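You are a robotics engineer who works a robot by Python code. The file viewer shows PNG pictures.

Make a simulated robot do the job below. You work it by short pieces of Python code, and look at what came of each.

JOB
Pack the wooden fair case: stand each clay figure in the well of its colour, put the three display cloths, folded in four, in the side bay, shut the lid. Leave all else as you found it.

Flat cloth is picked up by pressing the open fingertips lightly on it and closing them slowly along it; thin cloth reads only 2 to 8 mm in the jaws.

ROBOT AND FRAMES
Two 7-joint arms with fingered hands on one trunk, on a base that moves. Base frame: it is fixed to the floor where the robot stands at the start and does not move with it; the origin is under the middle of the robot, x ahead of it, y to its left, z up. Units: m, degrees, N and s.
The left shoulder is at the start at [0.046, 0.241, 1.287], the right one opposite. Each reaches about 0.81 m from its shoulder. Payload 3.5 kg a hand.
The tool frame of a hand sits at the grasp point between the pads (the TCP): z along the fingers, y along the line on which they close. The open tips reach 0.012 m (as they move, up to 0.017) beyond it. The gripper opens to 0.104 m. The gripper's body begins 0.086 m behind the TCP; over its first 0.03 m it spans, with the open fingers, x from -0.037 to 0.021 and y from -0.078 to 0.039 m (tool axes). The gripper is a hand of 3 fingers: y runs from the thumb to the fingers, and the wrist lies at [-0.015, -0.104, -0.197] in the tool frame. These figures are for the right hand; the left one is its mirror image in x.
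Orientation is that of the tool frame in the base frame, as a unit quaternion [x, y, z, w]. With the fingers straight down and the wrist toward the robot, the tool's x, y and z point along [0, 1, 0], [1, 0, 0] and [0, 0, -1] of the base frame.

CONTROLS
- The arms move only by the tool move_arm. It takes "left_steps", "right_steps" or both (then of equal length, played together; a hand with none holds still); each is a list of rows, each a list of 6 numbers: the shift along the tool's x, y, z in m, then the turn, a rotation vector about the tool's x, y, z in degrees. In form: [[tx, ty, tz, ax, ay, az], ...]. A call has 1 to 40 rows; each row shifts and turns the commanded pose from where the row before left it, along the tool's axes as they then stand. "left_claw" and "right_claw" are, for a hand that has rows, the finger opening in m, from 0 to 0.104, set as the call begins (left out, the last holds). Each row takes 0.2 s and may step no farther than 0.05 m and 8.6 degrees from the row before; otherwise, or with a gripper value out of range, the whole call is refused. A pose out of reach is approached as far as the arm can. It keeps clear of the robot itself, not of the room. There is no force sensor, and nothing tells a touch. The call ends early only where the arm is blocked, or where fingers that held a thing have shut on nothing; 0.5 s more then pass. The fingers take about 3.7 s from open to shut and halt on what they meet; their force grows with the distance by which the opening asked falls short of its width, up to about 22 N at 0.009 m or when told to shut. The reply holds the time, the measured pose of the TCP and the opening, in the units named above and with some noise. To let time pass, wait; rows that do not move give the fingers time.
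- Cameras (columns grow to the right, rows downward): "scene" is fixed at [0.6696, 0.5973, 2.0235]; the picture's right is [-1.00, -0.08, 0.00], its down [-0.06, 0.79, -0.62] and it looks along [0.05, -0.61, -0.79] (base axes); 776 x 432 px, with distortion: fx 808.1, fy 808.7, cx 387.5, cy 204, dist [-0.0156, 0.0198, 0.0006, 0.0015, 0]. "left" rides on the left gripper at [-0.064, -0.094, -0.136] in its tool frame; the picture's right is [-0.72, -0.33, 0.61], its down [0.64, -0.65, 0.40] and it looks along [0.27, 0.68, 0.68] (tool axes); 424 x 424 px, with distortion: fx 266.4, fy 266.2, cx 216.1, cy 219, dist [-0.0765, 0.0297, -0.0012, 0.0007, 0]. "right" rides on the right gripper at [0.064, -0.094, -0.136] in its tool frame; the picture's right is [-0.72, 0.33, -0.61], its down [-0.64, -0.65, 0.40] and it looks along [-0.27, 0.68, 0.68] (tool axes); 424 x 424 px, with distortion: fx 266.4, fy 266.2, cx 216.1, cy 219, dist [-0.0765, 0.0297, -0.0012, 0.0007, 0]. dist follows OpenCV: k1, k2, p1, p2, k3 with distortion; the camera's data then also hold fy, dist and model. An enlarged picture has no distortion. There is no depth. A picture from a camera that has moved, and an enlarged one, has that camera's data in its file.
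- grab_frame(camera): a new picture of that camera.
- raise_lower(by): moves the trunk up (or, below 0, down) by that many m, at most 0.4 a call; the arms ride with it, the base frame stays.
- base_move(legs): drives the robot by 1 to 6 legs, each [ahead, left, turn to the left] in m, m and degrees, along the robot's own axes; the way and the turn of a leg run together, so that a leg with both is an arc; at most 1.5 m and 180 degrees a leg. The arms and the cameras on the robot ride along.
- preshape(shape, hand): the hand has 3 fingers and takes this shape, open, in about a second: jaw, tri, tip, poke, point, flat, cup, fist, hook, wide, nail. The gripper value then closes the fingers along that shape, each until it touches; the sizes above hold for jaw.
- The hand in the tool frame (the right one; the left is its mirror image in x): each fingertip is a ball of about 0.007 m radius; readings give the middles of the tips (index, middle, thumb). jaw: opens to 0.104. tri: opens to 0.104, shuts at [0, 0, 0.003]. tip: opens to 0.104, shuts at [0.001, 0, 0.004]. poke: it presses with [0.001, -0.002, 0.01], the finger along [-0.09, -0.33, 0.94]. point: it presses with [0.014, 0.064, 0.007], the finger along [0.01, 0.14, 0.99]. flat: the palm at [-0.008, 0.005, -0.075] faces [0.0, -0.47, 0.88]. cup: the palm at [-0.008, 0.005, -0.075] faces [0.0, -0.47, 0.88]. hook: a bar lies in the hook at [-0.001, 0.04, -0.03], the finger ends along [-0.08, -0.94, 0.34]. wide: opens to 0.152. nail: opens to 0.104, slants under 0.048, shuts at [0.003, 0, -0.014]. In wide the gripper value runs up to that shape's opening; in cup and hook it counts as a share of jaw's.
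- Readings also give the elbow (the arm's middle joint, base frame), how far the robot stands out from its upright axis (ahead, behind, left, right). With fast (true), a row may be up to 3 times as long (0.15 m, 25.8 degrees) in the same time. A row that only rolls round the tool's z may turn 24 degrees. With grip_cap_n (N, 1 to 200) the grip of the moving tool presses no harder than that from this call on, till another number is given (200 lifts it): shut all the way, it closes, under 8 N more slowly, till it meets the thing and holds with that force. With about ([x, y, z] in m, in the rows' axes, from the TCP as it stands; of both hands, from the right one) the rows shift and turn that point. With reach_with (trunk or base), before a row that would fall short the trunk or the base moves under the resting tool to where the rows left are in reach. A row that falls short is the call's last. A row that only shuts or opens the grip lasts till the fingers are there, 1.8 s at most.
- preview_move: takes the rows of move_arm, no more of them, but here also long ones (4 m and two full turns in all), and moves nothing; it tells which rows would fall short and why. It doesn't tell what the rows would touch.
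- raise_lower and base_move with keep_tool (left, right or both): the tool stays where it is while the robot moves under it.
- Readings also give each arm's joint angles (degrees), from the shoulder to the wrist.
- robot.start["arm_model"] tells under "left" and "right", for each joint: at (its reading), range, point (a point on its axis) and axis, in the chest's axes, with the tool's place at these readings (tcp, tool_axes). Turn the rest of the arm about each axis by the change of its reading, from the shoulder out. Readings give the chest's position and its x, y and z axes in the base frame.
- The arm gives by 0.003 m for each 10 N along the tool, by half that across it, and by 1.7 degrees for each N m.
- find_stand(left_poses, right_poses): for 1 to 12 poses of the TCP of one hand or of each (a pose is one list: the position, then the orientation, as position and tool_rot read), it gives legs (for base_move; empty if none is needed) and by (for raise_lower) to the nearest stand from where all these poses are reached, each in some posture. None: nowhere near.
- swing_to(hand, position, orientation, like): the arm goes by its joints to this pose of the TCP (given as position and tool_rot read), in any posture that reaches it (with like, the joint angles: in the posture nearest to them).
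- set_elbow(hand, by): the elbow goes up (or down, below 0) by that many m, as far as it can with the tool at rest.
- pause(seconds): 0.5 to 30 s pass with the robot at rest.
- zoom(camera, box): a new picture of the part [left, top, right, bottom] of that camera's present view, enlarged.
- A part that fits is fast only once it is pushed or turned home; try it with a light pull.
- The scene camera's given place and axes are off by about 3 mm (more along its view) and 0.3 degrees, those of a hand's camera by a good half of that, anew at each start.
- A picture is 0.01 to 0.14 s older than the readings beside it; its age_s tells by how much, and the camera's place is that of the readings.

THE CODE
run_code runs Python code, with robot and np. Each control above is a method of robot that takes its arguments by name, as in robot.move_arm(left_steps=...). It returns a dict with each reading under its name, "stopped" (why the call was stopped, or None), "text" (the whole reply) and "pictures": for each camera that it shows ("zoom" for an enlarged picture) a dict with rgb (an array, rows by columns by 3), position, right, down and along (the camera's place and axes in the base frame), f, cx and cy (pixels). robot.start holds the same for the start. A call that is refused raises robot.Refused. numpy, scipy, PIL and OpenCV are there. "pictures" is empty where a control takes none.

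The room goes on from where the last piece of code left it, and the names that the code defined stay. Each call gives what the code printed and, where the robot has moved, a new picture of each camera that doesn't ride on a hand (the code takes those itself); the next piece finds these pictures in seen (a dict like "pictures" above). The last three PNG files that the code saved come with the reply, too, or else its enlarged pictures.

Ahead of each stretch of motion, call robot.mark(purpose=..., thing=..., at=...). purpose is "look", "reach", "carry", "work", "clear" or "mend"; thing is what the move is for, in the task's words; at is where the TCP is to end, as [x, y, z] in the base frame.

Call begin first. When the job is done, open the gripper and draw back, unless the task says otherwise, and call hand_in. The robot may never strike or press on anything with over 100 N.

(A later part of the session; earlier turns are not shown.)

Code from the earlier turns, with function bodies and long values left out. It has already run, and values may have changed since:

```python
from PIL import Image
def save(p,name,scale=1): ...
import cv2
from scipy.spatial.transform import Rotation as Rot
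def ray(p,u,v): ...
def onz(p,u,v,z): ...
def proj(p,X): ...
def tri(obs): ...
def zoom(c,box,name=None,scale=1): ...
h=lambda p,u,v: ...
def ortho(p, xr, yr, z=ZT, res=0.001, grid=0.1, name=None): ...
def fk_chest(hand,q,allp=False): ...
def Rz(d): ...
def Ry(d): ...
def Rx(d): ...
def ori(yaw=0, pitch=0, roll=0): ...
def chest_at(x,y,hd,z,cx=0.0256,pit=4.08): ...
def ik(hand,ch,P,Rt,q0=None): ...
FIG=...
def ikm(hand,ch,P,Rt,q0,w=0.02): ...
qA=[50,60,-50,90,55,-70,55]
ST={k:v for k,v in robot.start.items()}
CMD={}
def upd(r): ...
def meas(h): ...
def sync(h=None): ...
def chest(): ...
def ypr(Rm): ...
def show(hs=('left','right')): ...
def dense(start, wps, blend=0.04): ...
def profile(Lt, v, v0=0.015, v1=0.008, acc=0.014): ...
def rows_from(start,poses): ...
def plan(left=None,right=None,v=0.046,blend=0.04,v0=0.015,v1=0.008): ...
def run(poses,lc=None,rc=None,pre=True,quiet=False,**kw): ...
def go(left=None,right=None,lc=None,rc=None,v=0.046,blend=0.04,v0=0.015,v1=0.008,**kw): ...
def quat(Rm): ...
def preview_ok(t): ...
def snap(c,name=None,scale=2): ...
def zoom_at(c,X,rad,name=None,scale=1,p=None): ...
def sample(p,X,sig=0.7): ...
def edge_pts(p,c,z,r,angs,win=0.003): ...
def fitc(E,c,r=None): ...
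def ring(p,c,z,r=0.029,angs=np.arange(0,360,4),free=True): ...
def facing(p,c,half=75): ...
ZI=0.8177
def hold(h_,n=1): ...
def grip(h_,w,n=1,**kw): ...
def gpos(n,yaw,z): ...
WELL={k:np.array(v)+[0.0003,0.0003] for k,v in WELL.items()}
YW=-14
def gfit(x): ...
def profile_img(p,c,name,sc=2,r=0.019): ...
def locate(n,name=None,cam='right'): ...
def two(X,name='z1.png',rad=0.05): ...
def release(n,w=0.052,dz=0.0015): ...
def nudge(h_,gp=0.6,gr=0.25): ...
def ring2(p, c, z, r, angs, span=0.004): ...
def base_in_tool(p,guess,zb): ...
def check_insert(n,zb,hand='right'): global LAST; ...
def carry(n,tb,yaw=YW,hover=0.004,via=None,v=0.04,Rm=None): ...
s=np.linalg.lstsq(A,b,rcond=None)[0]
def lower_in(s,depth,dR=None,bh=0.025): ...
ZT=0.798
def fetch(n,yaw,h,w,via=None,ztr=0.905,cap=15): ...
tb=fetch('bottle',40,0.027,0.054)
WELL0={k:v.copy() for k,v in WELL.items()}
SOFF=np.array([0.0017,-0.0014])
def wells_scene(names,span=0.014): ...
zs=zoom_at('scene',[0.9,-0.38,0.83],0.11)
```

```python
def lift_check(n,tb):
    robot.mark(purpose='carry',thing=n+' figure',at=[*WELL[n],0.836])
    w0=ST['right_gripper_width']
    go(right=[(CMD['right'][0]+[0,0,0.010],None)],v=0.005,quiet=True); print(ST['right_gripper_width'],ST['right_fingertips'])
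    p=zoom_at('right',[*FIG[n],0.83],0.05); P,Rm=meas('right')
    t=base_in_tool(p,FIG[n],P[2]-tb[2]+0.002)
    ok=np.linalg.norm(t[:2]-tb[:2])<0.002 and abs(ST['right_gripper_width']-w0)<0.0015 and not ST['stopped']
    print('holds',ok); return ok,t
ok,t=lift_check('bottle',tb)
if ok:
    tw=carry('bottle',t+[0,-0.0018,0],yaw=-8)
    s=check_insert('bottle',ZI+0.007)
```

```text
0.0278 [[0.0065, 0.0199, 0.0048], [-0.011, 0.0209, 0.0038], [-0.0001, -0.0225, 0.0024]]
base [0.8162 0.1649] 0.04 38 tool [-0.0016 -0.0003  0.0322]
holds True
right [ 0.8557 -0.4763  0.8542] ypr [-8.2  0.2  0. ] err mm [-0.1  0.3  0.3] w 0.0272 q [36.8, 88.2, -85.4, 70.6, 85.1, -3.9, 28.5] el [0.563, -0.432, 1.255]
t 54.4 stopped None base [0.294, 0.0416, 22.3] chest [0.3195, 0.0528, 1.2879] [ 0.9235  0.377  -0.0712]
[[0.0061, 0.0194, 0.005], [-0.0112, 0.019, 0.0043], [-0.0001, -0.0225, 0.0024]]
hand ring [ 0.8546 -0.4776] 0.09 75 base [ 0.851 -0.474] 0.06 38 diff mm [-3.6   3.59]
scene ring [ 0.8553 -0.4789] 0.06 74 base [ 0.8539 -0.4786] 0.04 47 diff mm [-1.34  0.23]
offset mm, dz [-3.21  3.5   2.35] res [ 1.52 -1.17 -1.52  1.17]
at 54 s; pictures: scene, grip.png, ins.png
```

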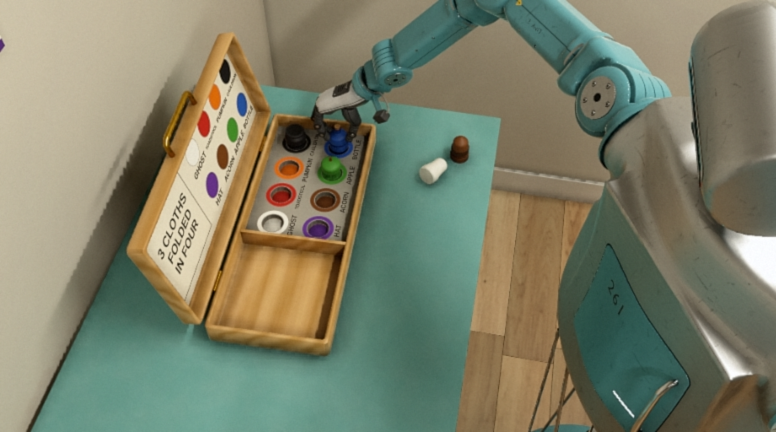

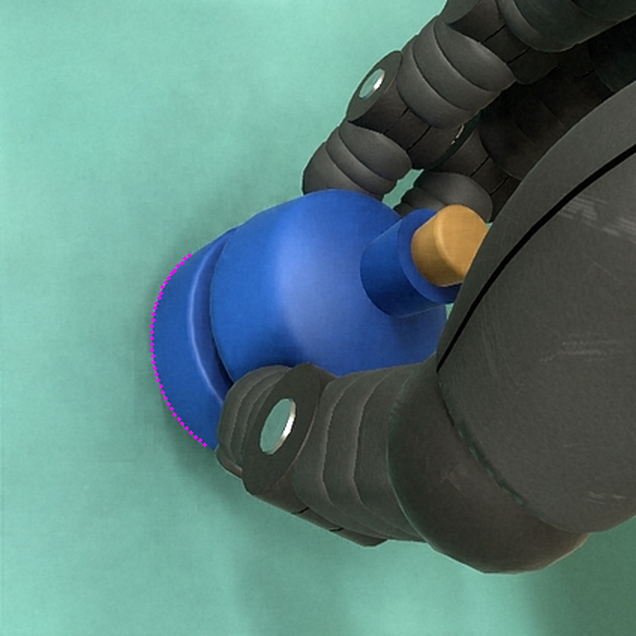

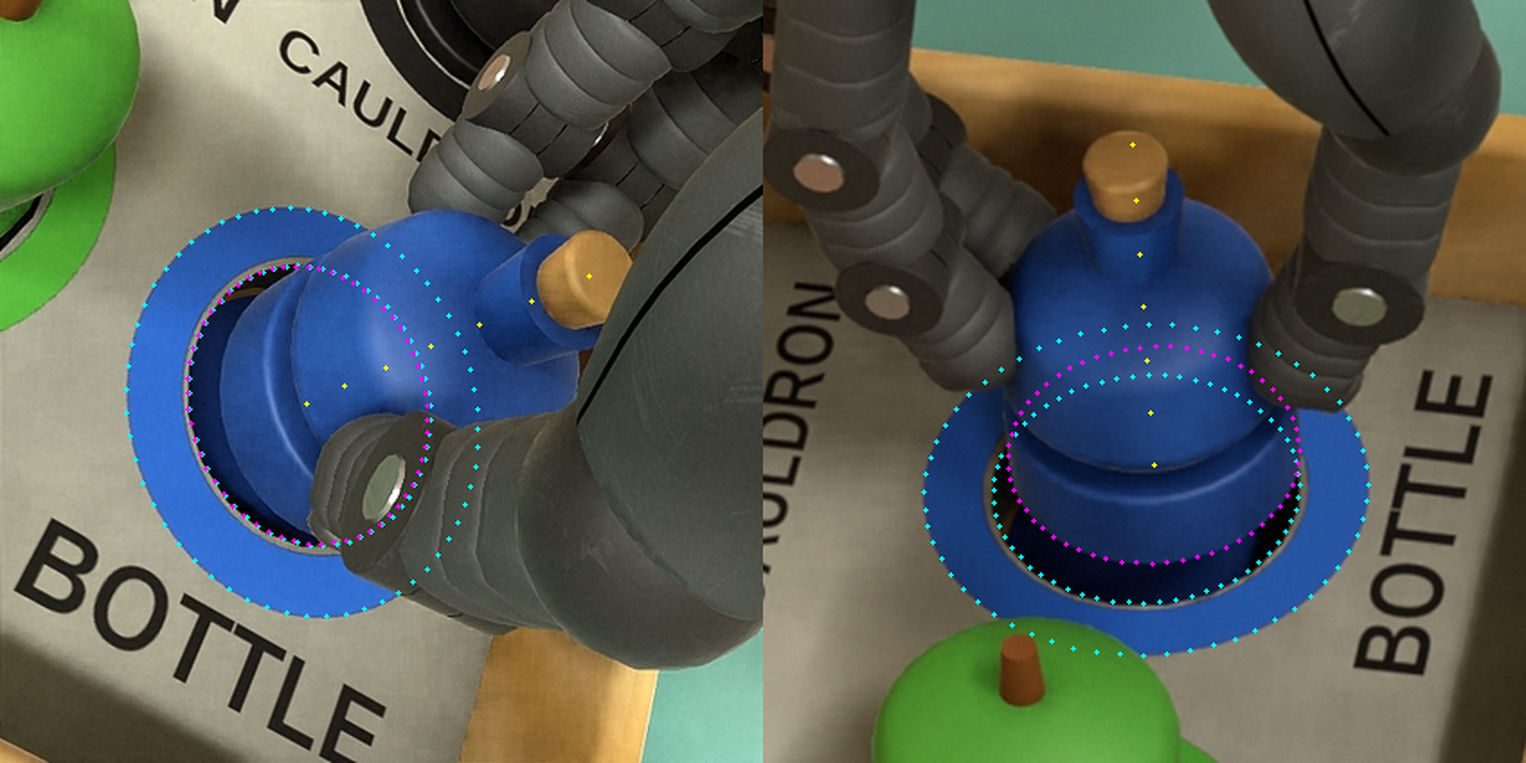

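```python
def ring3(p,xr,z,angs,span=0.005):
    r=0.019; a=np.radians(angs); g=np.arange(-span,span+1e-9,0.00025); GX,GY=np.meshgrid(g,g,indexing='ij')
    def pts(rr): return np.stack([xr[0]+GX[...,None]+rr*np.cos(a),xr[1]+GY[...,None]+rr*np.sin(a),np.full(GX.shape+(len(a),),z)],-1)
    d=np.linalg.norm(np.nan_to_num(sample(p,pts(r+0.0003))-sample(p,pts(r-0.0003))),axis=-1)
    X=pts(r); o=p['position']; G=o+(X-o)*((ZI-o[2])/(z-o[2])); rg=np.hypot(G[...,0]-xr[0],G[...,1]-xr[1])
    d=np.minimum(d,25); d[(rg>0.019)&(rg<0.0222)]=0
    sc=np.sqrt(d).mean(-1); i=np.unravel_index(sc.argmax(),sc.shape); c2=xr+[GX[i],GY[i]]
    E=edge_pts(p,c2,z,r,angs,0.0007)
    return fitc(E,c2,r) if len(E)>8 else (c2,0.009,0)
def check_insert(n,zb,hand='right'):
    c=WELL[n]; out={}
    for nm,cam,rad in (('hand',hand,0.05),('scene','scene',0.05)):
        p=zoom_at(cam,[*c,ZI+0.018],rad)
        g=c+(SOFF if cam=='scene' else np.array([0.0006,0.0003]))
        xr,e,k=ring2(p,g,ZI,0.029,facing(p,c,115),0.002)
        xb,e2,k2=ring3(p,xr,zb,facing(p,c,75)[:38] if cam!='scene' else facing(p,c,70),0.005)
        d=p['position']-np.r_[c,ZI]
        out[nm]=(xb-xr,-d[:2]/d[2],p,xr,xb)
        print(nm,'ring',xr,round(e*1000,2),k,'base',xb,round(e2*1000,2),k2,'diff mm',np.round((xb-xr)*1000,2))
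    A=np.vstack([np.c_[np.eye(2),out[k][1]] for k in out]); b=np.concatenate([out[k][0] for k in out])
    s=np.linalg.lstsq(A,b,rcond=None)[0]; res=(A@s-b); print('offset mm, dz',np.round(s*1000,2),'res',np.round(res*1000,2))
    ims=[]
    for k in out:
        p,xr,xb=out[k][2:]; im=p['rgb'].copy(); a=np.radians(np.arange(0,360,6))
        for cc,r,z,col in ((xr,0.029,ZI,(0,255,255)),(xb,0.019,zb,(255,0,255))):
            for u,v in proj(p,np.c_[cc[0]+r*np.cos(a),cc[1]+r*np.sin(a),np.full(len(a),z)]): cv2.circle(im,(int(round(u)),int(round(v))),1,col,-1)
        for zz in np.arange(0,0.061,0.01):
            u,v=proj(p,[xb[0],xb[1],zb-0.002+zz])[0]; cv2.circle(im,(int(round(u)),int(round(v))),1,(255,255,0),-1)
        if im.shape[1]>500: im=im[:424,176:600]
        ims.append(im)
    Image.fromarray(np.hstack(ims)).resize((1272,636),Image.LANCZOS).save('ins.png')
    global LAST; LAST=out
    return s,abs(res).max()
s,res=check_insert('bottle',ZI+0.007)
if res<0.0005 and np.abs(s[:2]).max()<0.003:
    lower_in(s,0.005+s[2]+0.012)
    two([*WELL['bottle'],0.83])
```

```text
hand ring [ 0.8546 -0.4776] 0.1 76 base [ 0.8531 -0.4781] 0.04 38 diff mm [-1.52 -0.57]
scene ring [ 0.8552 -0.4789] 0.06 72 base [ 0.8539 -0.4786] 0.04 47 diff mm [-1.32  0.23]
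offset mm, dz [-0.98 -1.1  -1.38] res [-0.13  0.1   0.13 -0.1 ]
right [ 0.8569 -0.4745  0.8388] ypr [-8.2  0.2  0. ] err mm [0.2 0.8 0.3] w 0.0272 q [36.0, 85.5, -85.8, 67.7, 87.6, -2.6, 26.2] el [0.569, -0.427, 1.243]
t 55.3 stopped None base [0.294, 0.0416, 22.3] chest [0.3195, 0.053, 1.2879] [ 0.9235  0.377  -0.0712]
[[0.0061, 0.0194, 0.005], [-0.0112, 0.019, 0.0043], [-0.0001, -0.0225, 0.0024]]
at 55 s; pictures: scene, ins.png, z1.png
```

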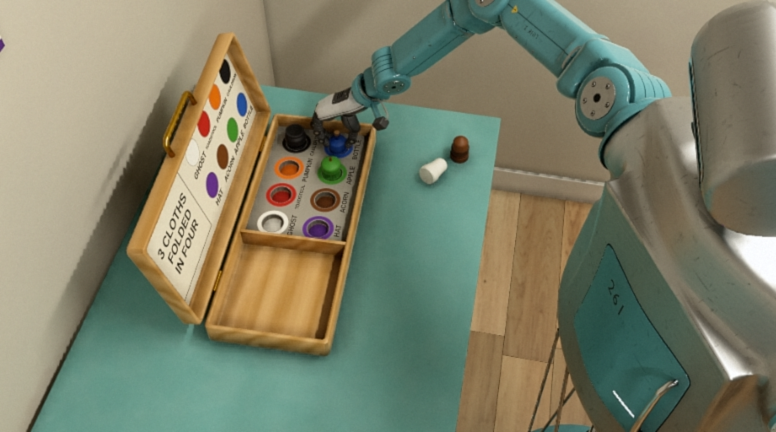

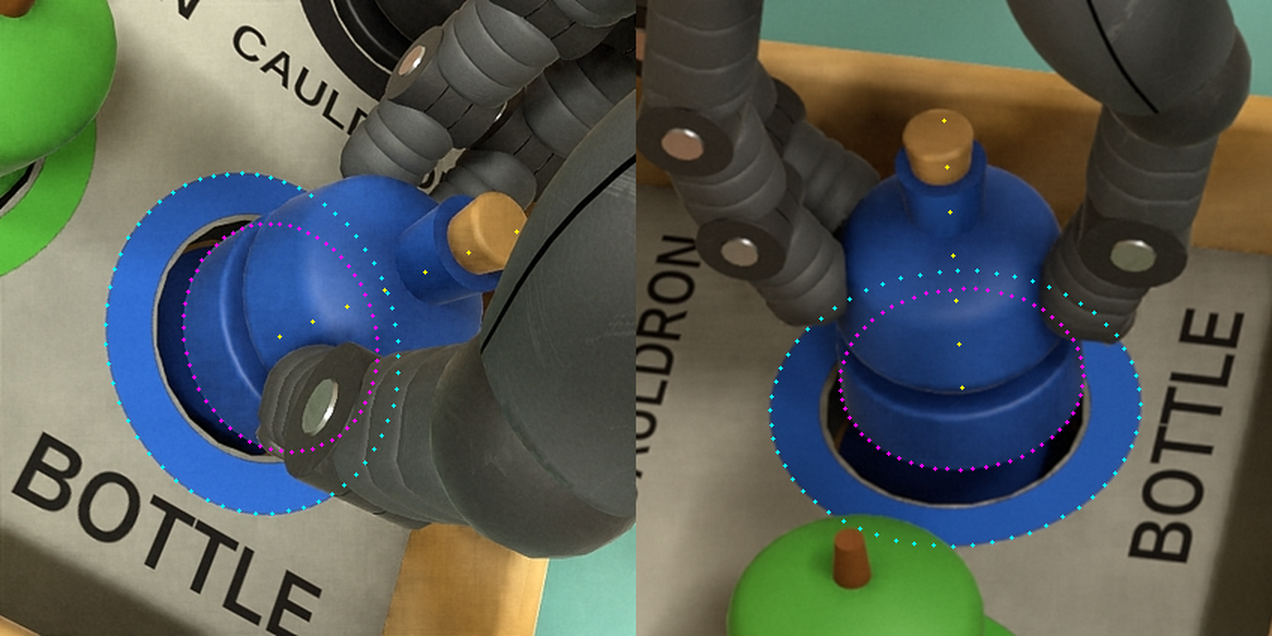

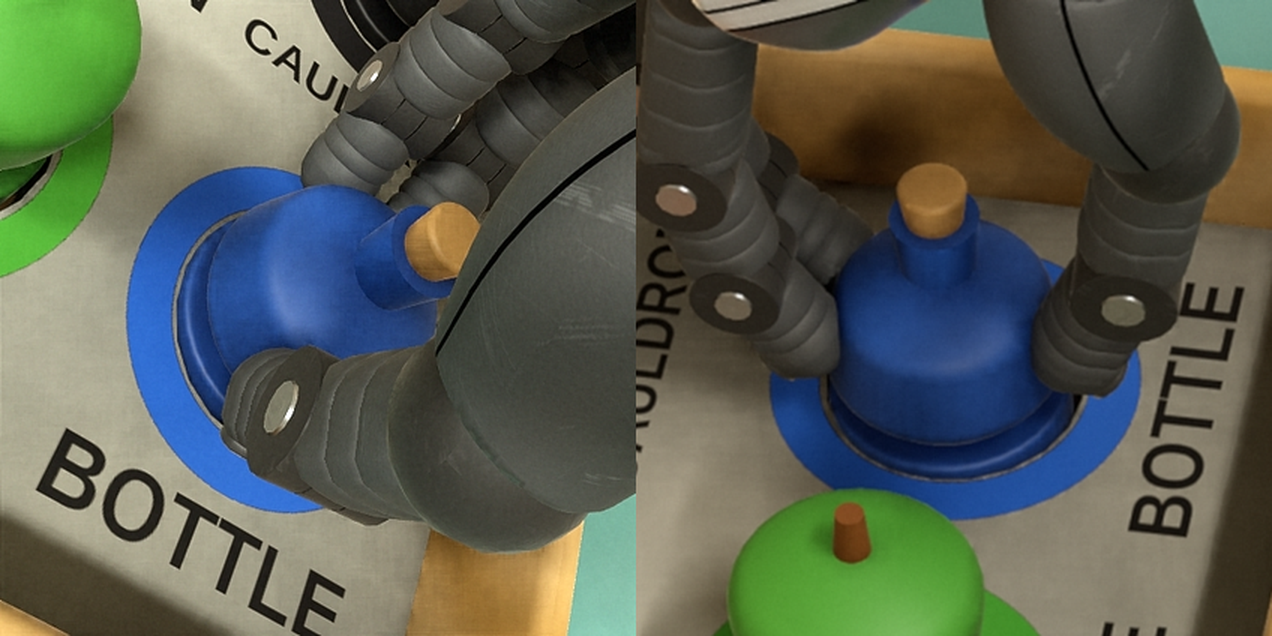

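```python
FIG['pumpkin']=(0.787,0.3215)
release('bottle',0.042,0.001)
tb=fetch('pumpkin',52,0.0275,0.058,via=[([0.80,0.0,0.91],ori(25))])
zs=zoom_at('scene',[0.9,-0.42,0.83],0.08,'z2.png')
pr=snap('right','r.png')
```

```text
right [0.7917 0.3224 0.8254] ypr [51.4 -0.1 -0.3] err mm [ 6.3 -0.3 -4.1] w 0.0566 q [62.4, -7.5, -88.6, 38.7, 43.3, -36.5, 34.8] el [0.636, -0.005, 1.132]
t 62.0 stopped None base [0.294, 0.0416, 22.3] chest [0.3195, 0.0528, 1.2882] [ 0.9235  0.377  -0.0711]
right [0.7921 0.3222 0.8252] ypr [51.4 -0.1 -0.3] err mm [ 2.9 -0.3 -1.8] w 0.0301 q [62.3, -7.5, -88.6, 38.6, 43.3, -36.5, 34.8] el [0.636, -0.005, 1.132]
t 64.1 stopped None base [0.294, 0.0416, 22.3] chest [0.3195, 0.0529, 1.2882] [ 0.9235  0.377  -0.0711]
[[0.0059, 0.0216, 0.0045], [-0.0112, 0.0169, 0.0042], [0.0006, -0.0249, 0.0024]]
base [0.789  0.3262] 0.28 38 tool [0.0051 0.0013 0.0272]
at 64 s; pictures: scene, grip.png, z2.png, r.png
```

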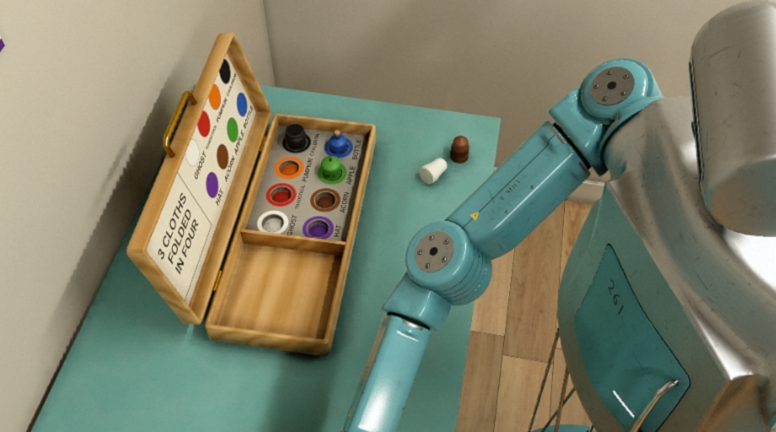

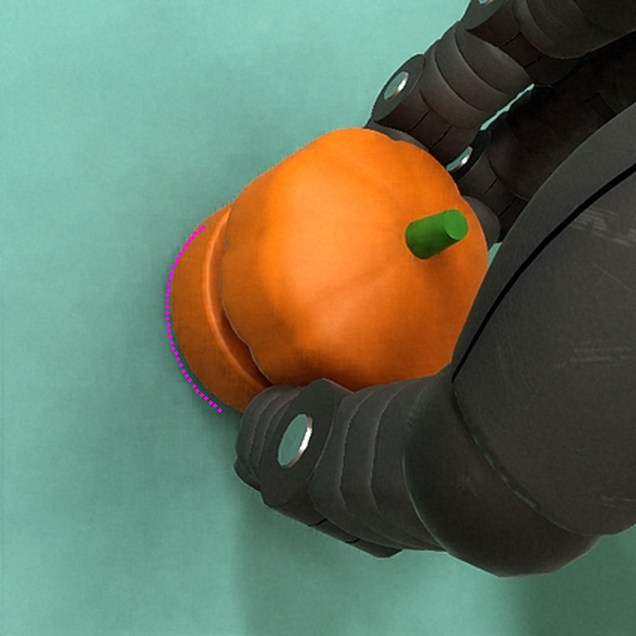

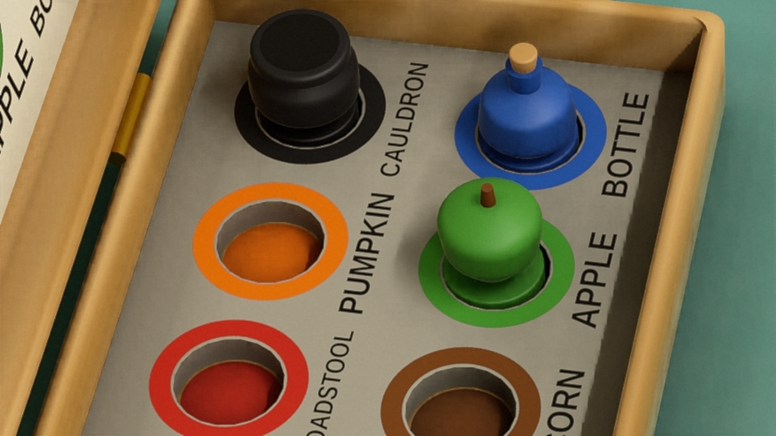

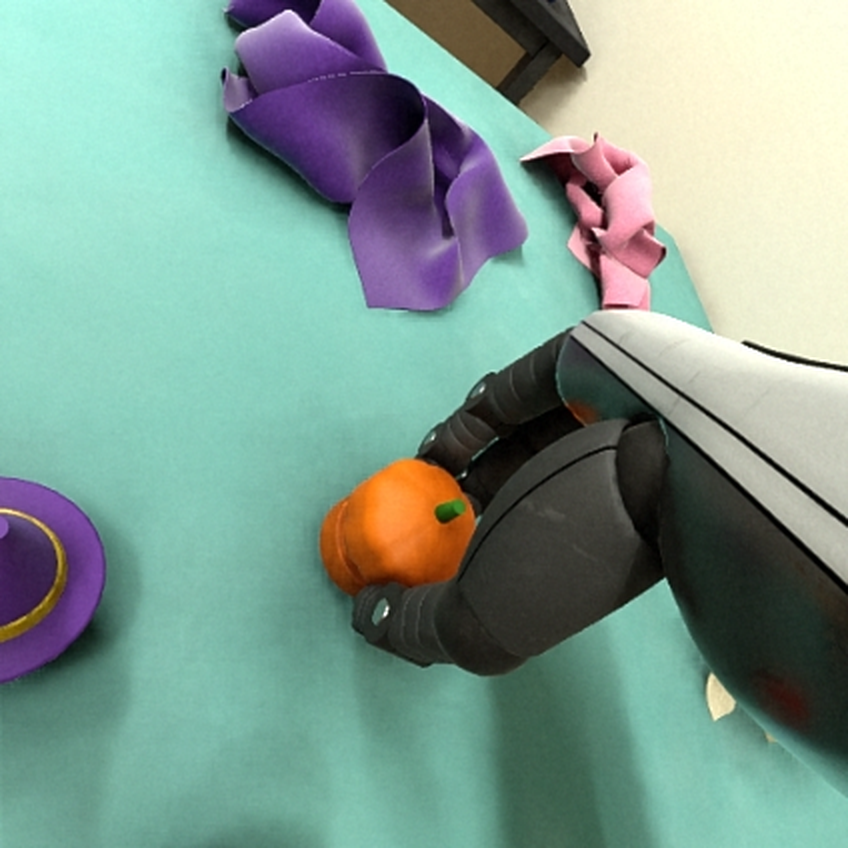

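```python
robot.mark(purpose='mend',thing='pumpkin figure',at=[0.786,0.323,0.8295])
nudge('right',1.0,0.3)
grip('right',0.054)
p=zoom_at('right',[0.788,0.324,0.82],0.05)
t=base_in_tool(p,(0.788,0.324),ZT+0.002)
```

```text
right [0.792  0.3224 0.8255] ypr [51.4 -0.1 -0.3] err mm [-0.1  0.2  0.3] w 0.053 q [62.4, -7.4, -88.6, 38.7, 43.3, -36.5, 34.8] el [0.636, -0.005, 1.132]
t 65.5 stopped None base [0.294, 0.0416, 22.3] chest [0.3195, 0.0529, 1.2882] [ 0.9235  0.377  -0.0711]
base [0.7887 0.3274] 0.03 38 tool [0.0058 0.0019 0.0275]
at 66 s; pictures: scene, grip.png
```

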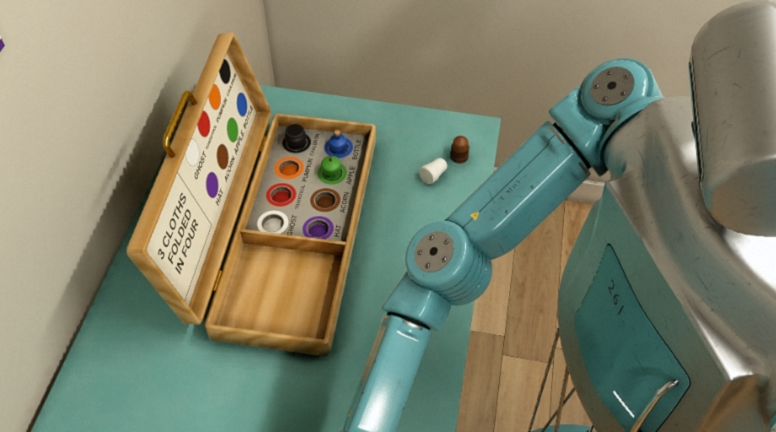

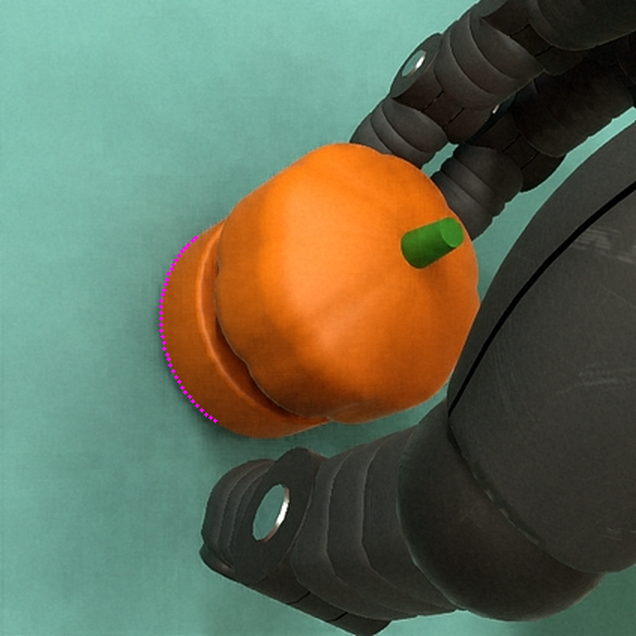

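```python
P,Q=CMD['right']; g=P+Q@np.array([0.0076,0.0017,0]); g[2]=0.8305
FIG['pumpkin']=(0.7887,0.3274)
go(right=[(g,None)],v=0.008)
grip('right',0.0,grip_cap_n=15); print(ST['right_fingertips'])
tb=base_in_tool(zoom_at('right',[*FIG['pumpkin'],0.82],0.05),FIG['pumpkin'],ZT+0.002)
ok,t=lift_check('pumpkin',tb)
xh=locate('hat','z2.png')
```

```text
right [0.7865 0.3289 0.8302] ypr [51.4 -0.1 -0.3] err mm [-0.7  0.7 -0.3] w 0.0532 q [62.6, -8.2, -88.5, 39.1, 42.6, -37.5, 35.9] el [0.635, -0.001, 1.134]
t 66.2 stopped None base [0.294, 0.0416, 22.3] chest [0.3194, 0.0529, 1.2882] [ 0.9235  0.377  -0.0711]
right [0.7869 0.3284 0.8298] ypr [51.4 -0.1 -0.3] err mm [-0.3  0.2 -0.7] w 0.0338 q [62.6, -8.1, -88.5, 39.1, 42.6, -37.4, 35.8] el [0.635, -0.001, 1.134]
t 67.6 stopped None base [0.294, 0.0416, 22.3] chest [0.3194, 0.0529, 1.2882] [ 0.9235  0.377  -0.0711]
[[0.0062, 0.0226, 0.004], [-0.0109, 0.0239, 0.0048], [0.0003, -0.0261, 0.0031]]
base [0.7893 0.3267] 0.03 38 tool [-0.0028  0.0003  0.0318]
0.0328 [[0.0062, 0.0226, 0.004], [-0.0109, 0.0239, 0.0048], [0.0003, -0.0261, 0.0031]]
base [0.7896 0.326 ] 0.02 37 tool [-0.0034 -0.0001  0.0318]
holds True
hat [0.6803 0.3248] 0.14 21 was (0.679, 0.321)
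at 68 s; pictures: scene, grip.png, z2.png
```

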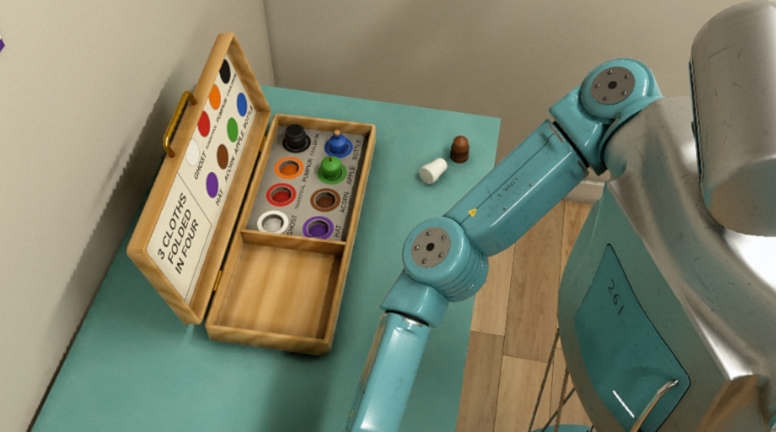

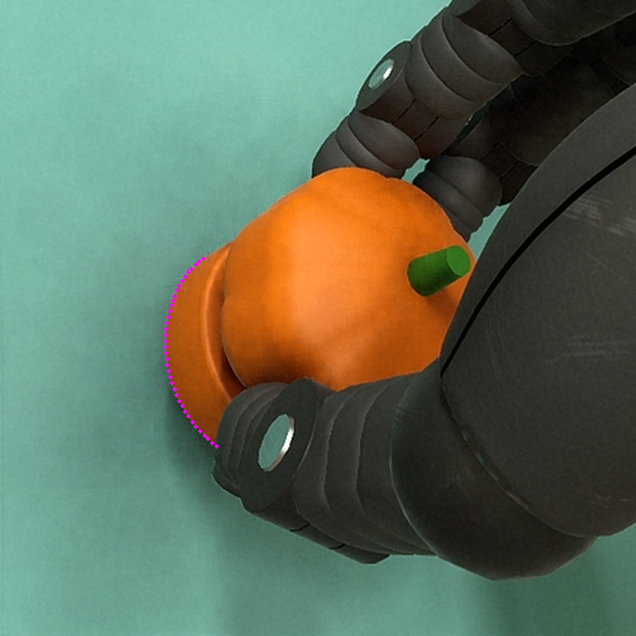

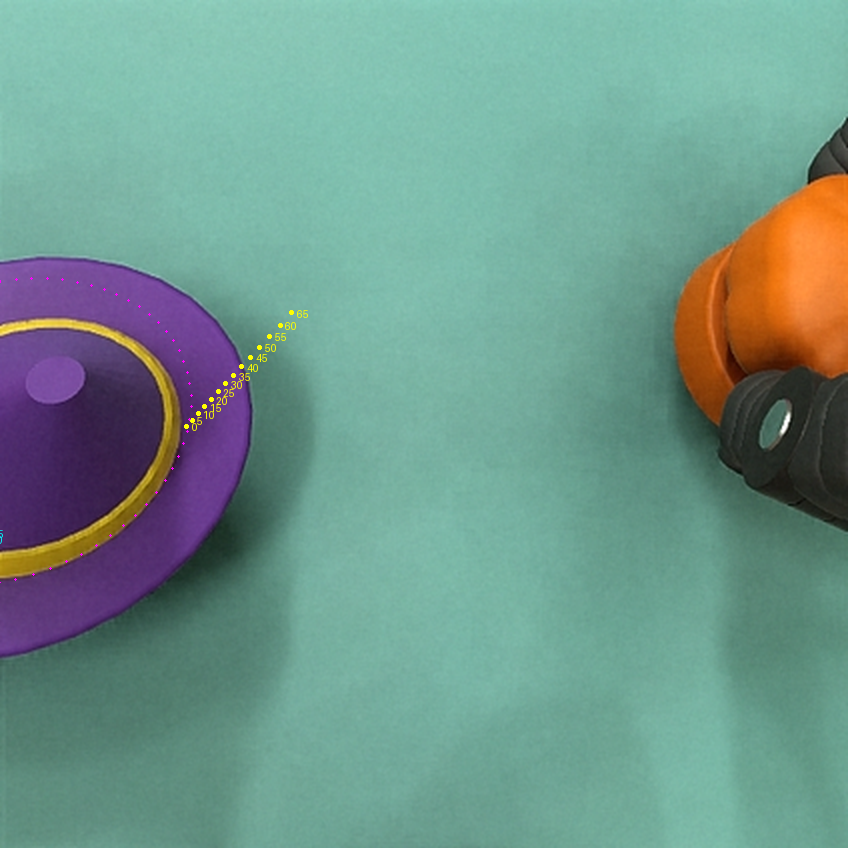

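```python
CMD['right']=(CMD['right'][0],ori(51.5,-0.05,-0.3))
def learn(h_,p_start):
    # use the drift over a long free move to correct the reckoned orientation
    P,Q=CMD[h_]; p,Rm=meas(h_); D=P-p_start; L_=np.linalg.norm(D)
    if L_>0.25:
        d=np.cross(D,p-P)/L_**2*0.7; Q=Rot.from_rotvec(d).as_matrix()@Q
        u=D/L_; e=Rot.from_matrix(Rm@Q.T).as_rotvec(); Q=Rot.from_rotvec(u*(e@u)*0.3).as_matrix()@Q
    CMD[h_]=(P+0.8*(p-P),Q)
def carry(n,tb,yaw=YW,hover=0.004,via=None,v=0.04,Rm=None):
    Rm=ori(yaw) if Rm is None else Rm; tw=np.r_[WELL[n],ZI+hover]-Rm@tb
    zc=0.882+tb[2]
    p0=CMD['right'][0]
    wps=[([p0[0],p0[1],zc],None)]+(via or [])+[([tw[0],tw[1],zc],Rm),([tw[0],tw[1],zc-0.012],None)]
    r=go(right=wps,blend=0.03,v=v,v0=0.006,v1=0.012); learn('right',p0)
    if r['stopped']: return
    go(right=[(tw,Rm)],v=0.02); print(ST['right_fingertips']); nudge('right',0.6,0)
    return tw
tw=carry('pumpkin',t+[0.0004,-0.0022,0],yaw=-47,via=[([0.86,-0.1,0.915],ori(5))])
s,res=check_insert('pumpkin',ZI+0.007)
```

```text
right [ 0.9487 -0.4151  0.904 ] ypr [-46.9   0.3   0. ] err mm [0.9 0.4 2.2] w 0.0325 q [56.0, 74.4, -77.7, 69.5, 46.9, -53.2, 86.3] el [0.618, -0.391, 1.225]
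t 73.5 stopped None base [0.294, 0.0416, 22.3] chest [0.3198, 0.0529, 1.288] [ 0.9234  0.377  -0.0714]
right [ 0.9478 -0.4155  0.8531] ypr [-46.9   0.4  -0.2] err mm [ 0.   0.  -0.4] w 0.0325 q [51.4, 68.3, -78.4, 60.6, 45.0, -47.0, 88.5] el [0.628, -0.372, 1.198]
t 74.6 stopped None base [0.294, 0.0416, 22.3] chest [0.3195, 0.0528, 1.2881] [ 0.9235  0.377  -0.0712]
[[0.0062, 0.0226, 0.004], [-0.0109, 0.0239, 0.0048], [-0.0005, -0.0264, 0.0024]]
hand ring [ 0.9445 -0.4161] 0.05 73 base [ 0.9435 -0.4181] 0.03 38 diff mm [-0.95 -1.94]
scene ring [ 0.9459 -0.4173] 0.02 77 base [ 0.9448 -0.4192] 0.04 47 diff mm [-1.08 -1.88]
offset mm, dz [-0.93 -2.32 -0.55] res [-0.02 -0.02  0.02  0.02]
at 75 s; pictures: scene, ins.png
```

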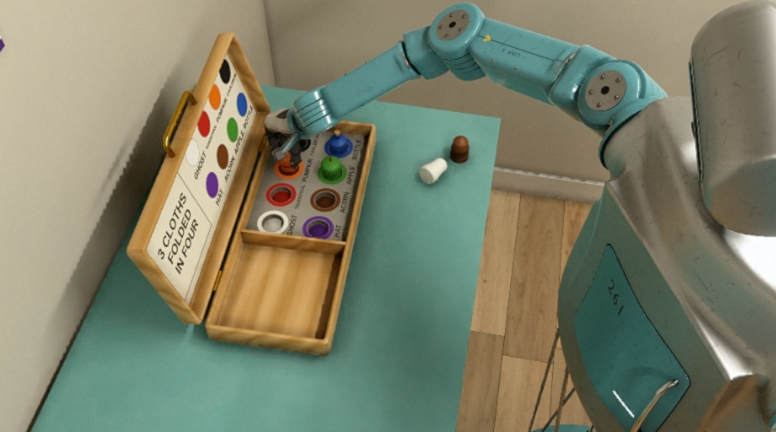

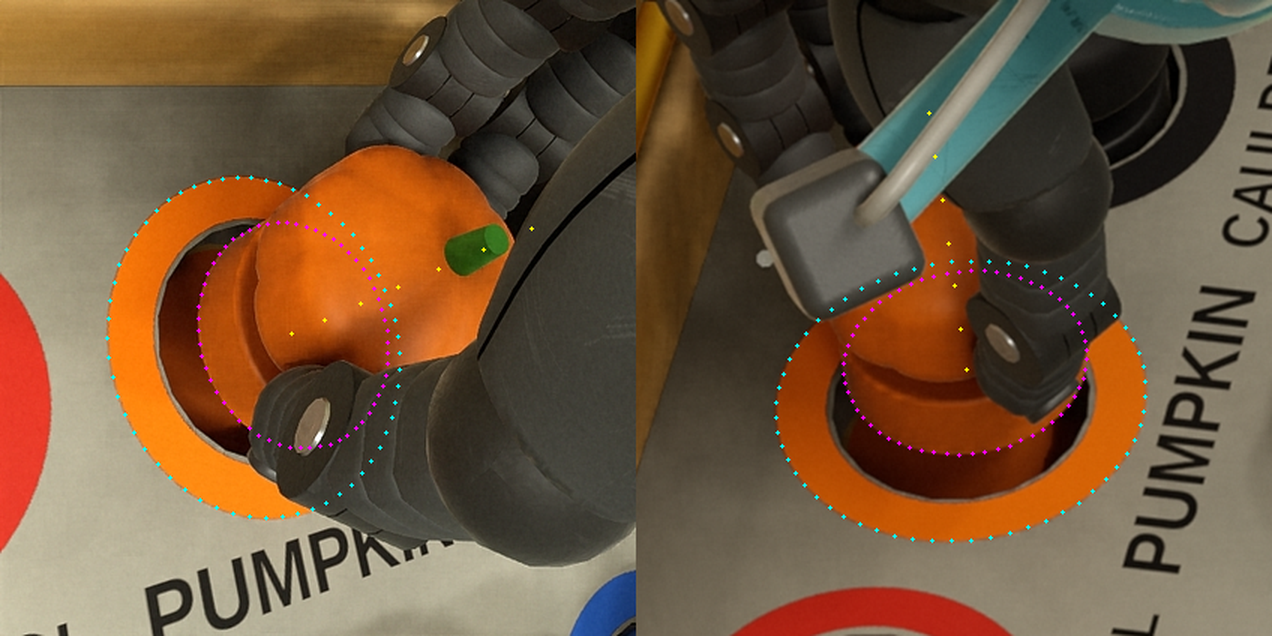

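```python
lower_in(np.array([-0.001,-0.0017]),0.0155)
two([*WELL['pumpkin'],0.83])
```

```text
right [ 0.9489 -0.4129  0.8381] ypr [-46.9   0.3  -0.1] err mm [0.1 0.9 0.3] w 0.0325 q [50.4, 65.8, -78.5, 57.3, 44.6, -45.3, 88.8] el [0.632, -0.364, 1.188]
t 75.5 stopped None base [0.294, 0.0416, 22.3] chest [0.3197, 0.0529, 1.2881] [ 0.9235  0.377  -0.0713]
[[0.0062, 0.0226, 0.004], [-0.0109, 0.0239, 0.0048], [-0.0005, -0.0264, 0.0024]]
at 76 s; pictures: scene, z1.png
```

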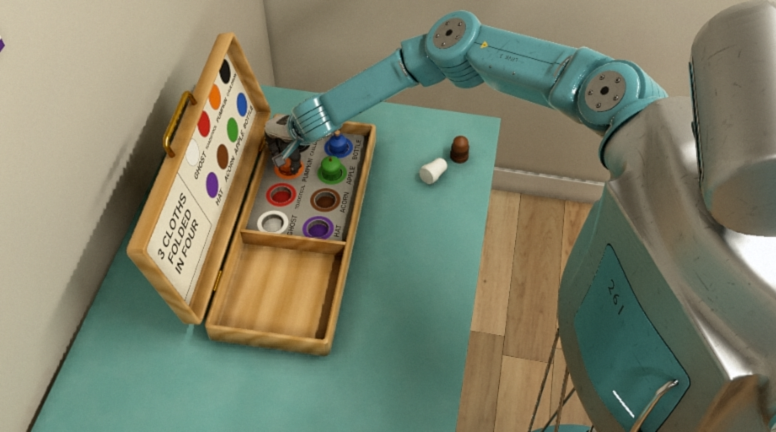

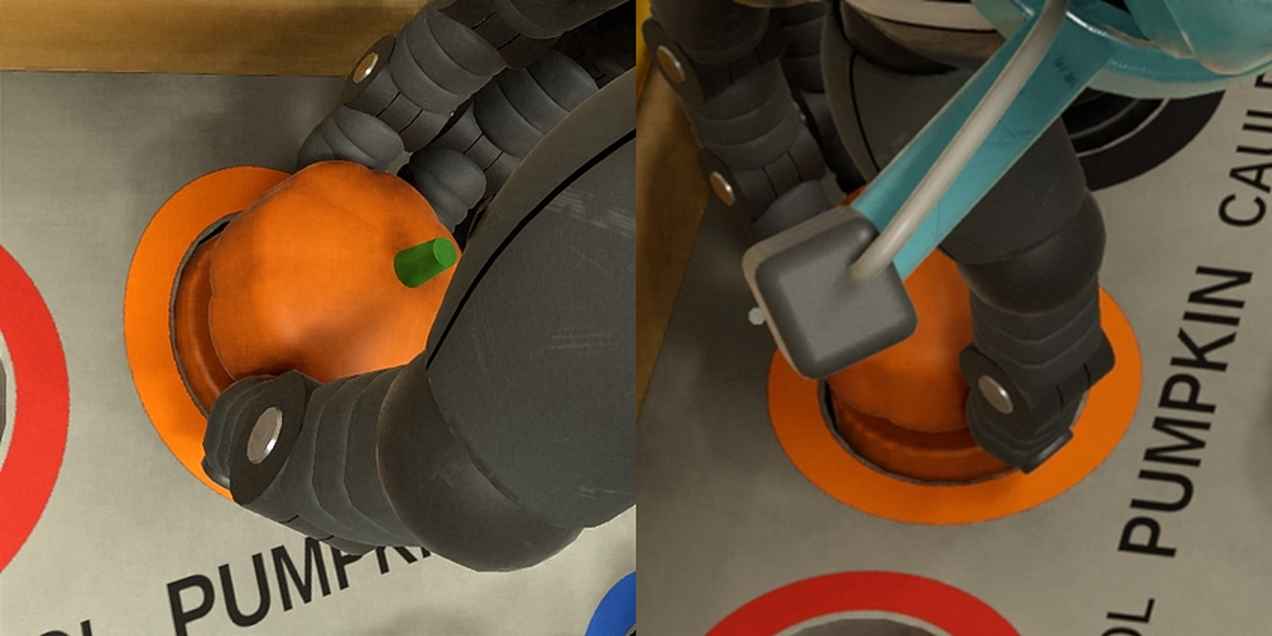

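```python
def release(n,w,dz=0.001,ztr=0.895,back=0.0):
    p,Q=CMD['right']
    robot.mark(purpose='clear',thing=n+' figure',at=[p[0],p[1],ztr])
    k=max(2,int(np.ceil((w-ST['right_gripper_width'])/0.028/0.2*0.85)))
    p1=p-[0,0,dz]-Q[:,1]*back
    ps=[(p+(p1-p)*(i+1)/k,Q) for i in range(k)]
    for f in profile(ztr-p1[2],0.03,0.008,0.02): ps.append((p1+[0,0,f*(ztr-p1[2])],Q))
    run({'right':ps},rc=w,quiet=True)
def over(n,yaw,w,z=0.885,via=None):
    g=gpos(n,yaw,z); p0=CMD['right'][0]
    robot.mark(purpose='reach',thing=n+' figure',at=[g[0],g[1],0.83])
    go(right=(via or [])+[([g[0],g[1],z+0.02],ori(yaw)),(g,None)],rc=w,blend=0.03,v0=0.025,v1=0.012); learn('right',p0)
release('pumpkin',0.046)
FIG['toadstool']=(0.722,0.2355)
over('toadstool',55,0.060,via=[([0.86,-0.15,0.915],ori(0))])
x=locate('toadstool','z1.png')
zs=zoom_at('scene',[0.9,-0.40,0.83],0.08,'z2.png')
xh=locate('hat','z3.png')
```

```text
right [0.7196 0.2373 0.8855] ypr [54.8 -0.   0.1] err mm [-0.8  0.7  0.5] w 0.059 q [63.0, 18.8, -89.8, 93.2, 30.3, -57.3, 54.5] el [0.689, -0.132, 1.135]
t 82.2 stopped None base [0.294, 0.0416, 22.3] chest [0.3194, 0.0528, 1.2885] [ 0.9235  0.377  -0.0709]
toadstool [0.7205 0.2341] 0.0 47 was (0.722, 0.2355)
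hat [0.6819 0.3189] 0.12 47 was (0.679, 0.321)
at 82 s; pictures: scene, z1.png, z2.png, z3.png
```

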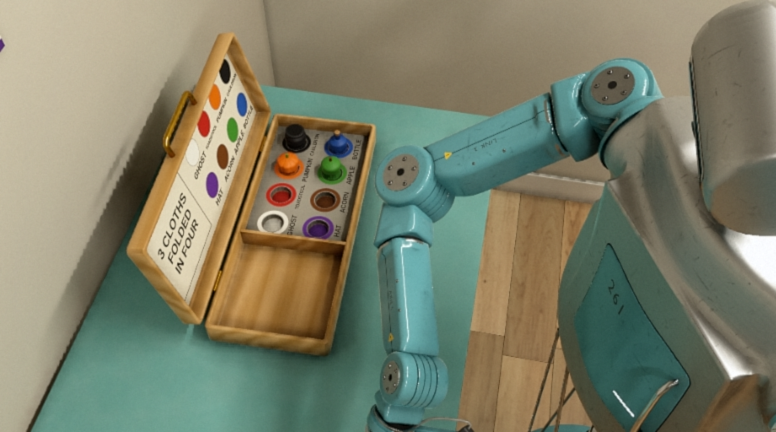

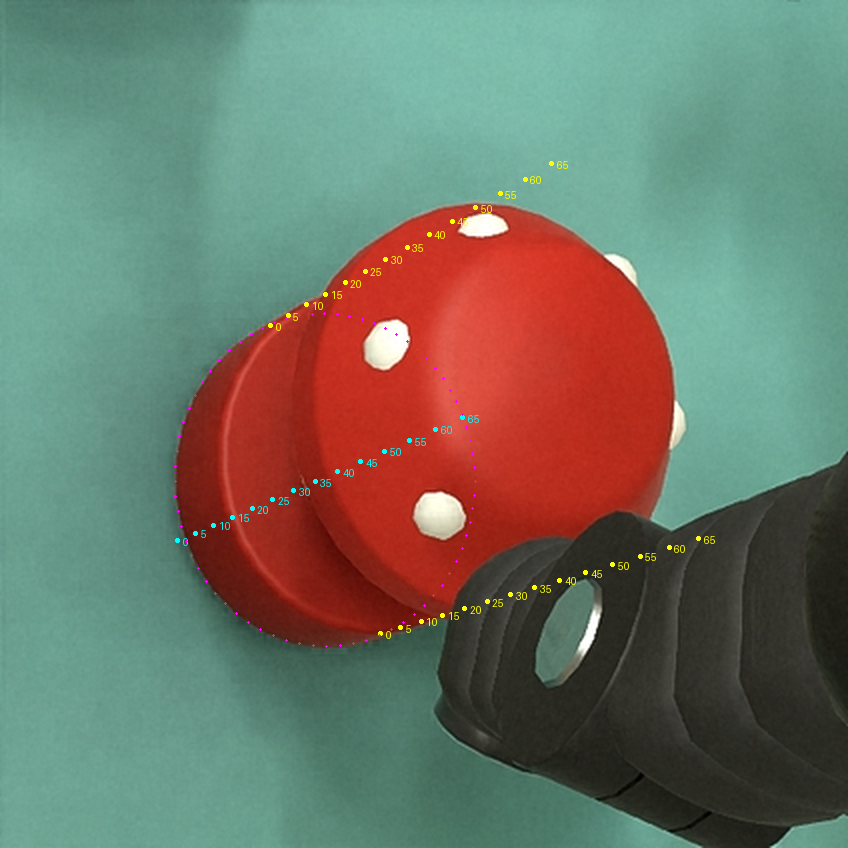

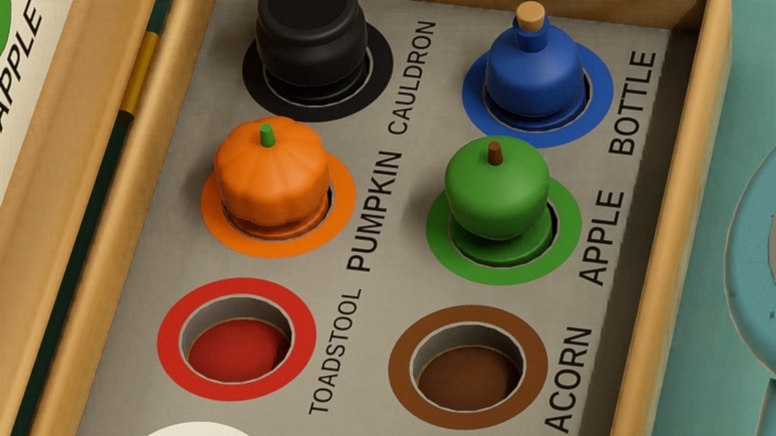

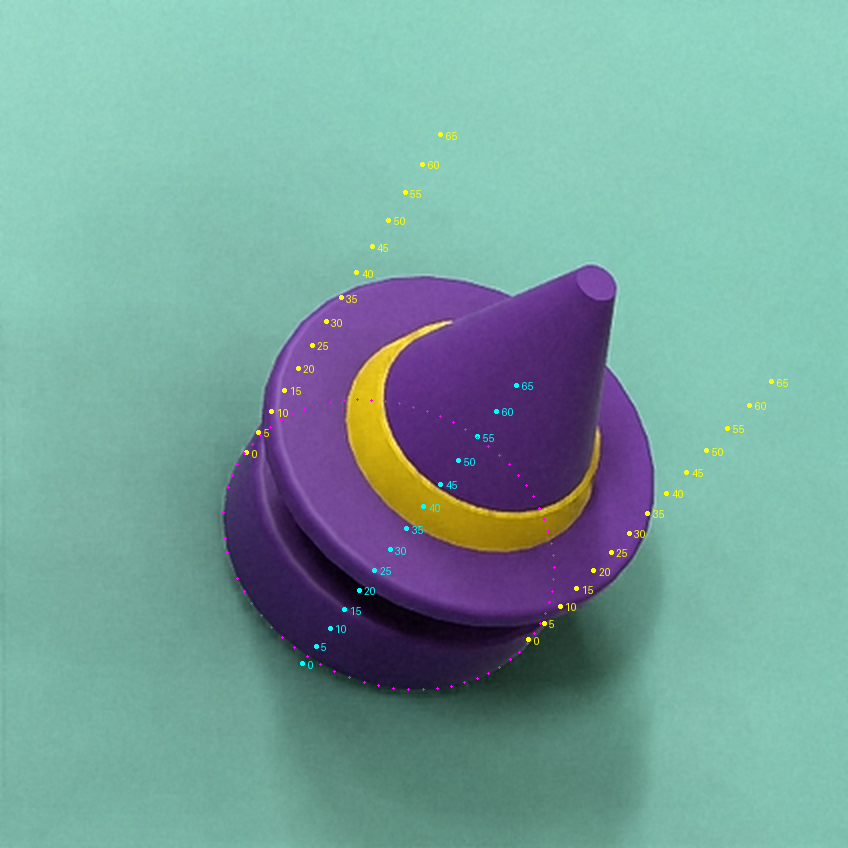

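```python
FIG['toadstool']=(0.7207,0.2343); FIG['hat']=(0.6818,0.3190)
def take(n,yaw,h,w,cap=15):
    g=gpos(n,yaw,ZT+h+0.004)
    go(right=[(g,ori(yaw))],rc=w,v=0.02,v1=0.006); nudge('right',0.6,0)
    grip('right',0.0,grip_cap_n=cap); print(ST['right_fingertips'])
    p=zoom_at('right',[*FIG[n],0.82],0.05)
    return base_in_tool(p,FIG[n],ZT+0.002)
tb=take('toadstool',55,0.024,0.056,cap=12)
ok,t=lift_check('toadstool',tb)
```

```text
right [0.719  0.2351 0.8263] ypr [54.8 -0.   0.1] err mm [-0.1 -0.3  0.3] w 0.0558 q [58.1, 16.5, -92.5, 84.4, 25.1, -49.6, 55.6] el [0.673, -0.125, 1.11]
t 83.4 stopped None base [0.294, 0.0416, 22.3] chest [0.3196, 0.0529, 1.2877] [ 0.9235  0.377  -0.0714]
right [0.719  0.2353 0.8265] ypr [54.8  0.1  0.1] err mm [-0.   0.1  0.3] w 0.0172 q [58.1, 16.5, -92.5, 84.4, 25.1, -49.6, 55.6] el [0.673, -0.125, 1.11]
t 85.7 stopped None base [0.294, 0.0416, 22.3] chest [0.3195, 0.053, 1.2877] [ 0.9235  0.377  -0.0714]
[[0.0063, 0.0141, 0.0039], [-0.0112, 0.0107, 0.0036], [0.0, -0.0201, 0.0028]]
base [0.721  0.2329] 0.07 38 tool [-0.0031 -0.0009  0.0285]
0.0172 [[0.0063, 0.0141, 0.0039], [-0.0117, 0.0102, 0.0033], [0.0, -0.0201, 0.0028]]
base [0.7213 0.2322] 0.07 38 tool [-0.0034 -0.0011  0.0285]
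holds True
at 87 s; pictures: scene, grip.png
```

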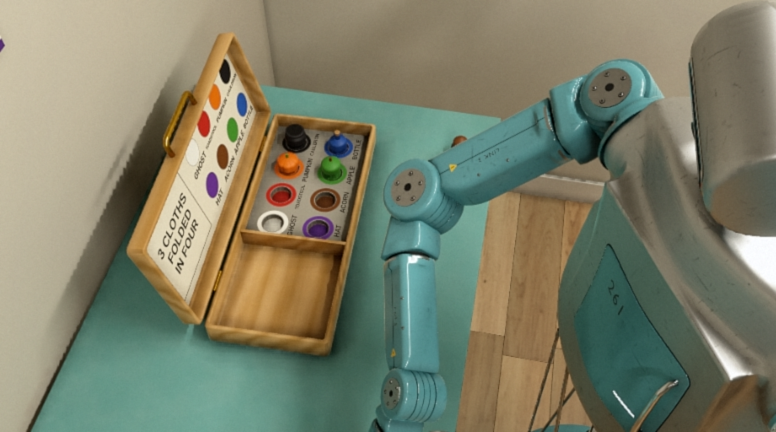

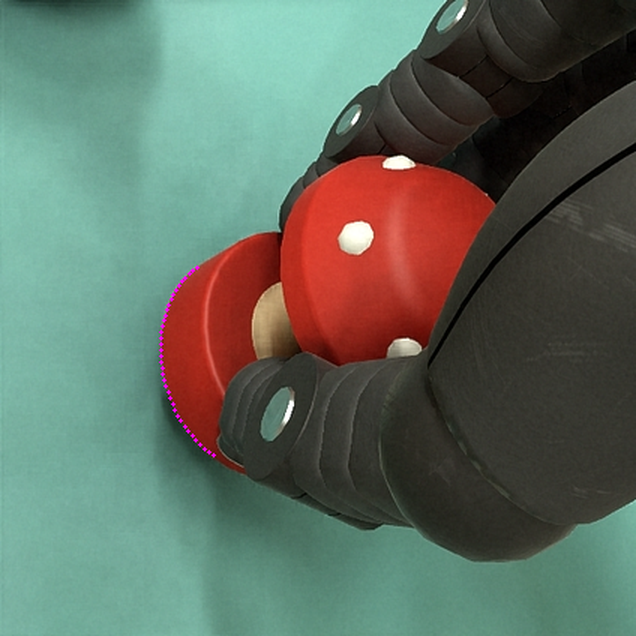

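```python
tw=carry('toadstool',t+[0.0004,-0.002,0],yaw=-16,via=[([0.84,-0.1,0.912],ori(10))])
s,res=check_insert('toadstool',ZI+0.007)
```

```text
right [ 0.9526 -0.3456  0.8989] ypr [-16.1   0.1   0.2] err mm [-0.1  0.3  0.4] w 0.0188 q [55.6, 76.5, -79.9, 76.8, 49.1, -37.0, 64.8] el [0.611, -0.398, 1.23]
t 91.4 stopped None base [0.294, 0.0416, 22.3] chest [0.3193, 0.0528, 1.2888] [ 0.9235  0.377  -0.0707]
right [ 0.9527 -0.3462  0.8504] ypr [-16.3   0.2   0.1] err mm [-0.  -0.3  0.2] w 0.0185 q [50.9, 70.7, -80.5, 68.7, 45.8, -31.2, 68.0] el [0.621, -0.381, 1.205]
t 92.5 stopped None base [0.294, 0.0416, 22.3] chest [0.3194, 0.0528, 1.2888] [ 0.9235  0.377  -0.0708]
[[0.0058, 0.0136, 0.0041], [-0.0109, 0.0116, 0.0033], [0.0, -0.0209, 0.0023]]
hand ring [ 0.9491 -0.348 ] 0.11 77 base [ 0.9498 -0.3497] 0.08 38 diff mm [ 0.71 -1.7 ]
scene ring [ 0.9506 -0.3494] 0.06 77 base [ 0.9506 -0.352 ] 0.11 47 diff mm [ 0.  -2.6]
offset mm, dz [-0.84  0.27  3.67] res [-0.01  0.01  0.01 -0.01]
at 93 s; pictures: scene, ins.png
```

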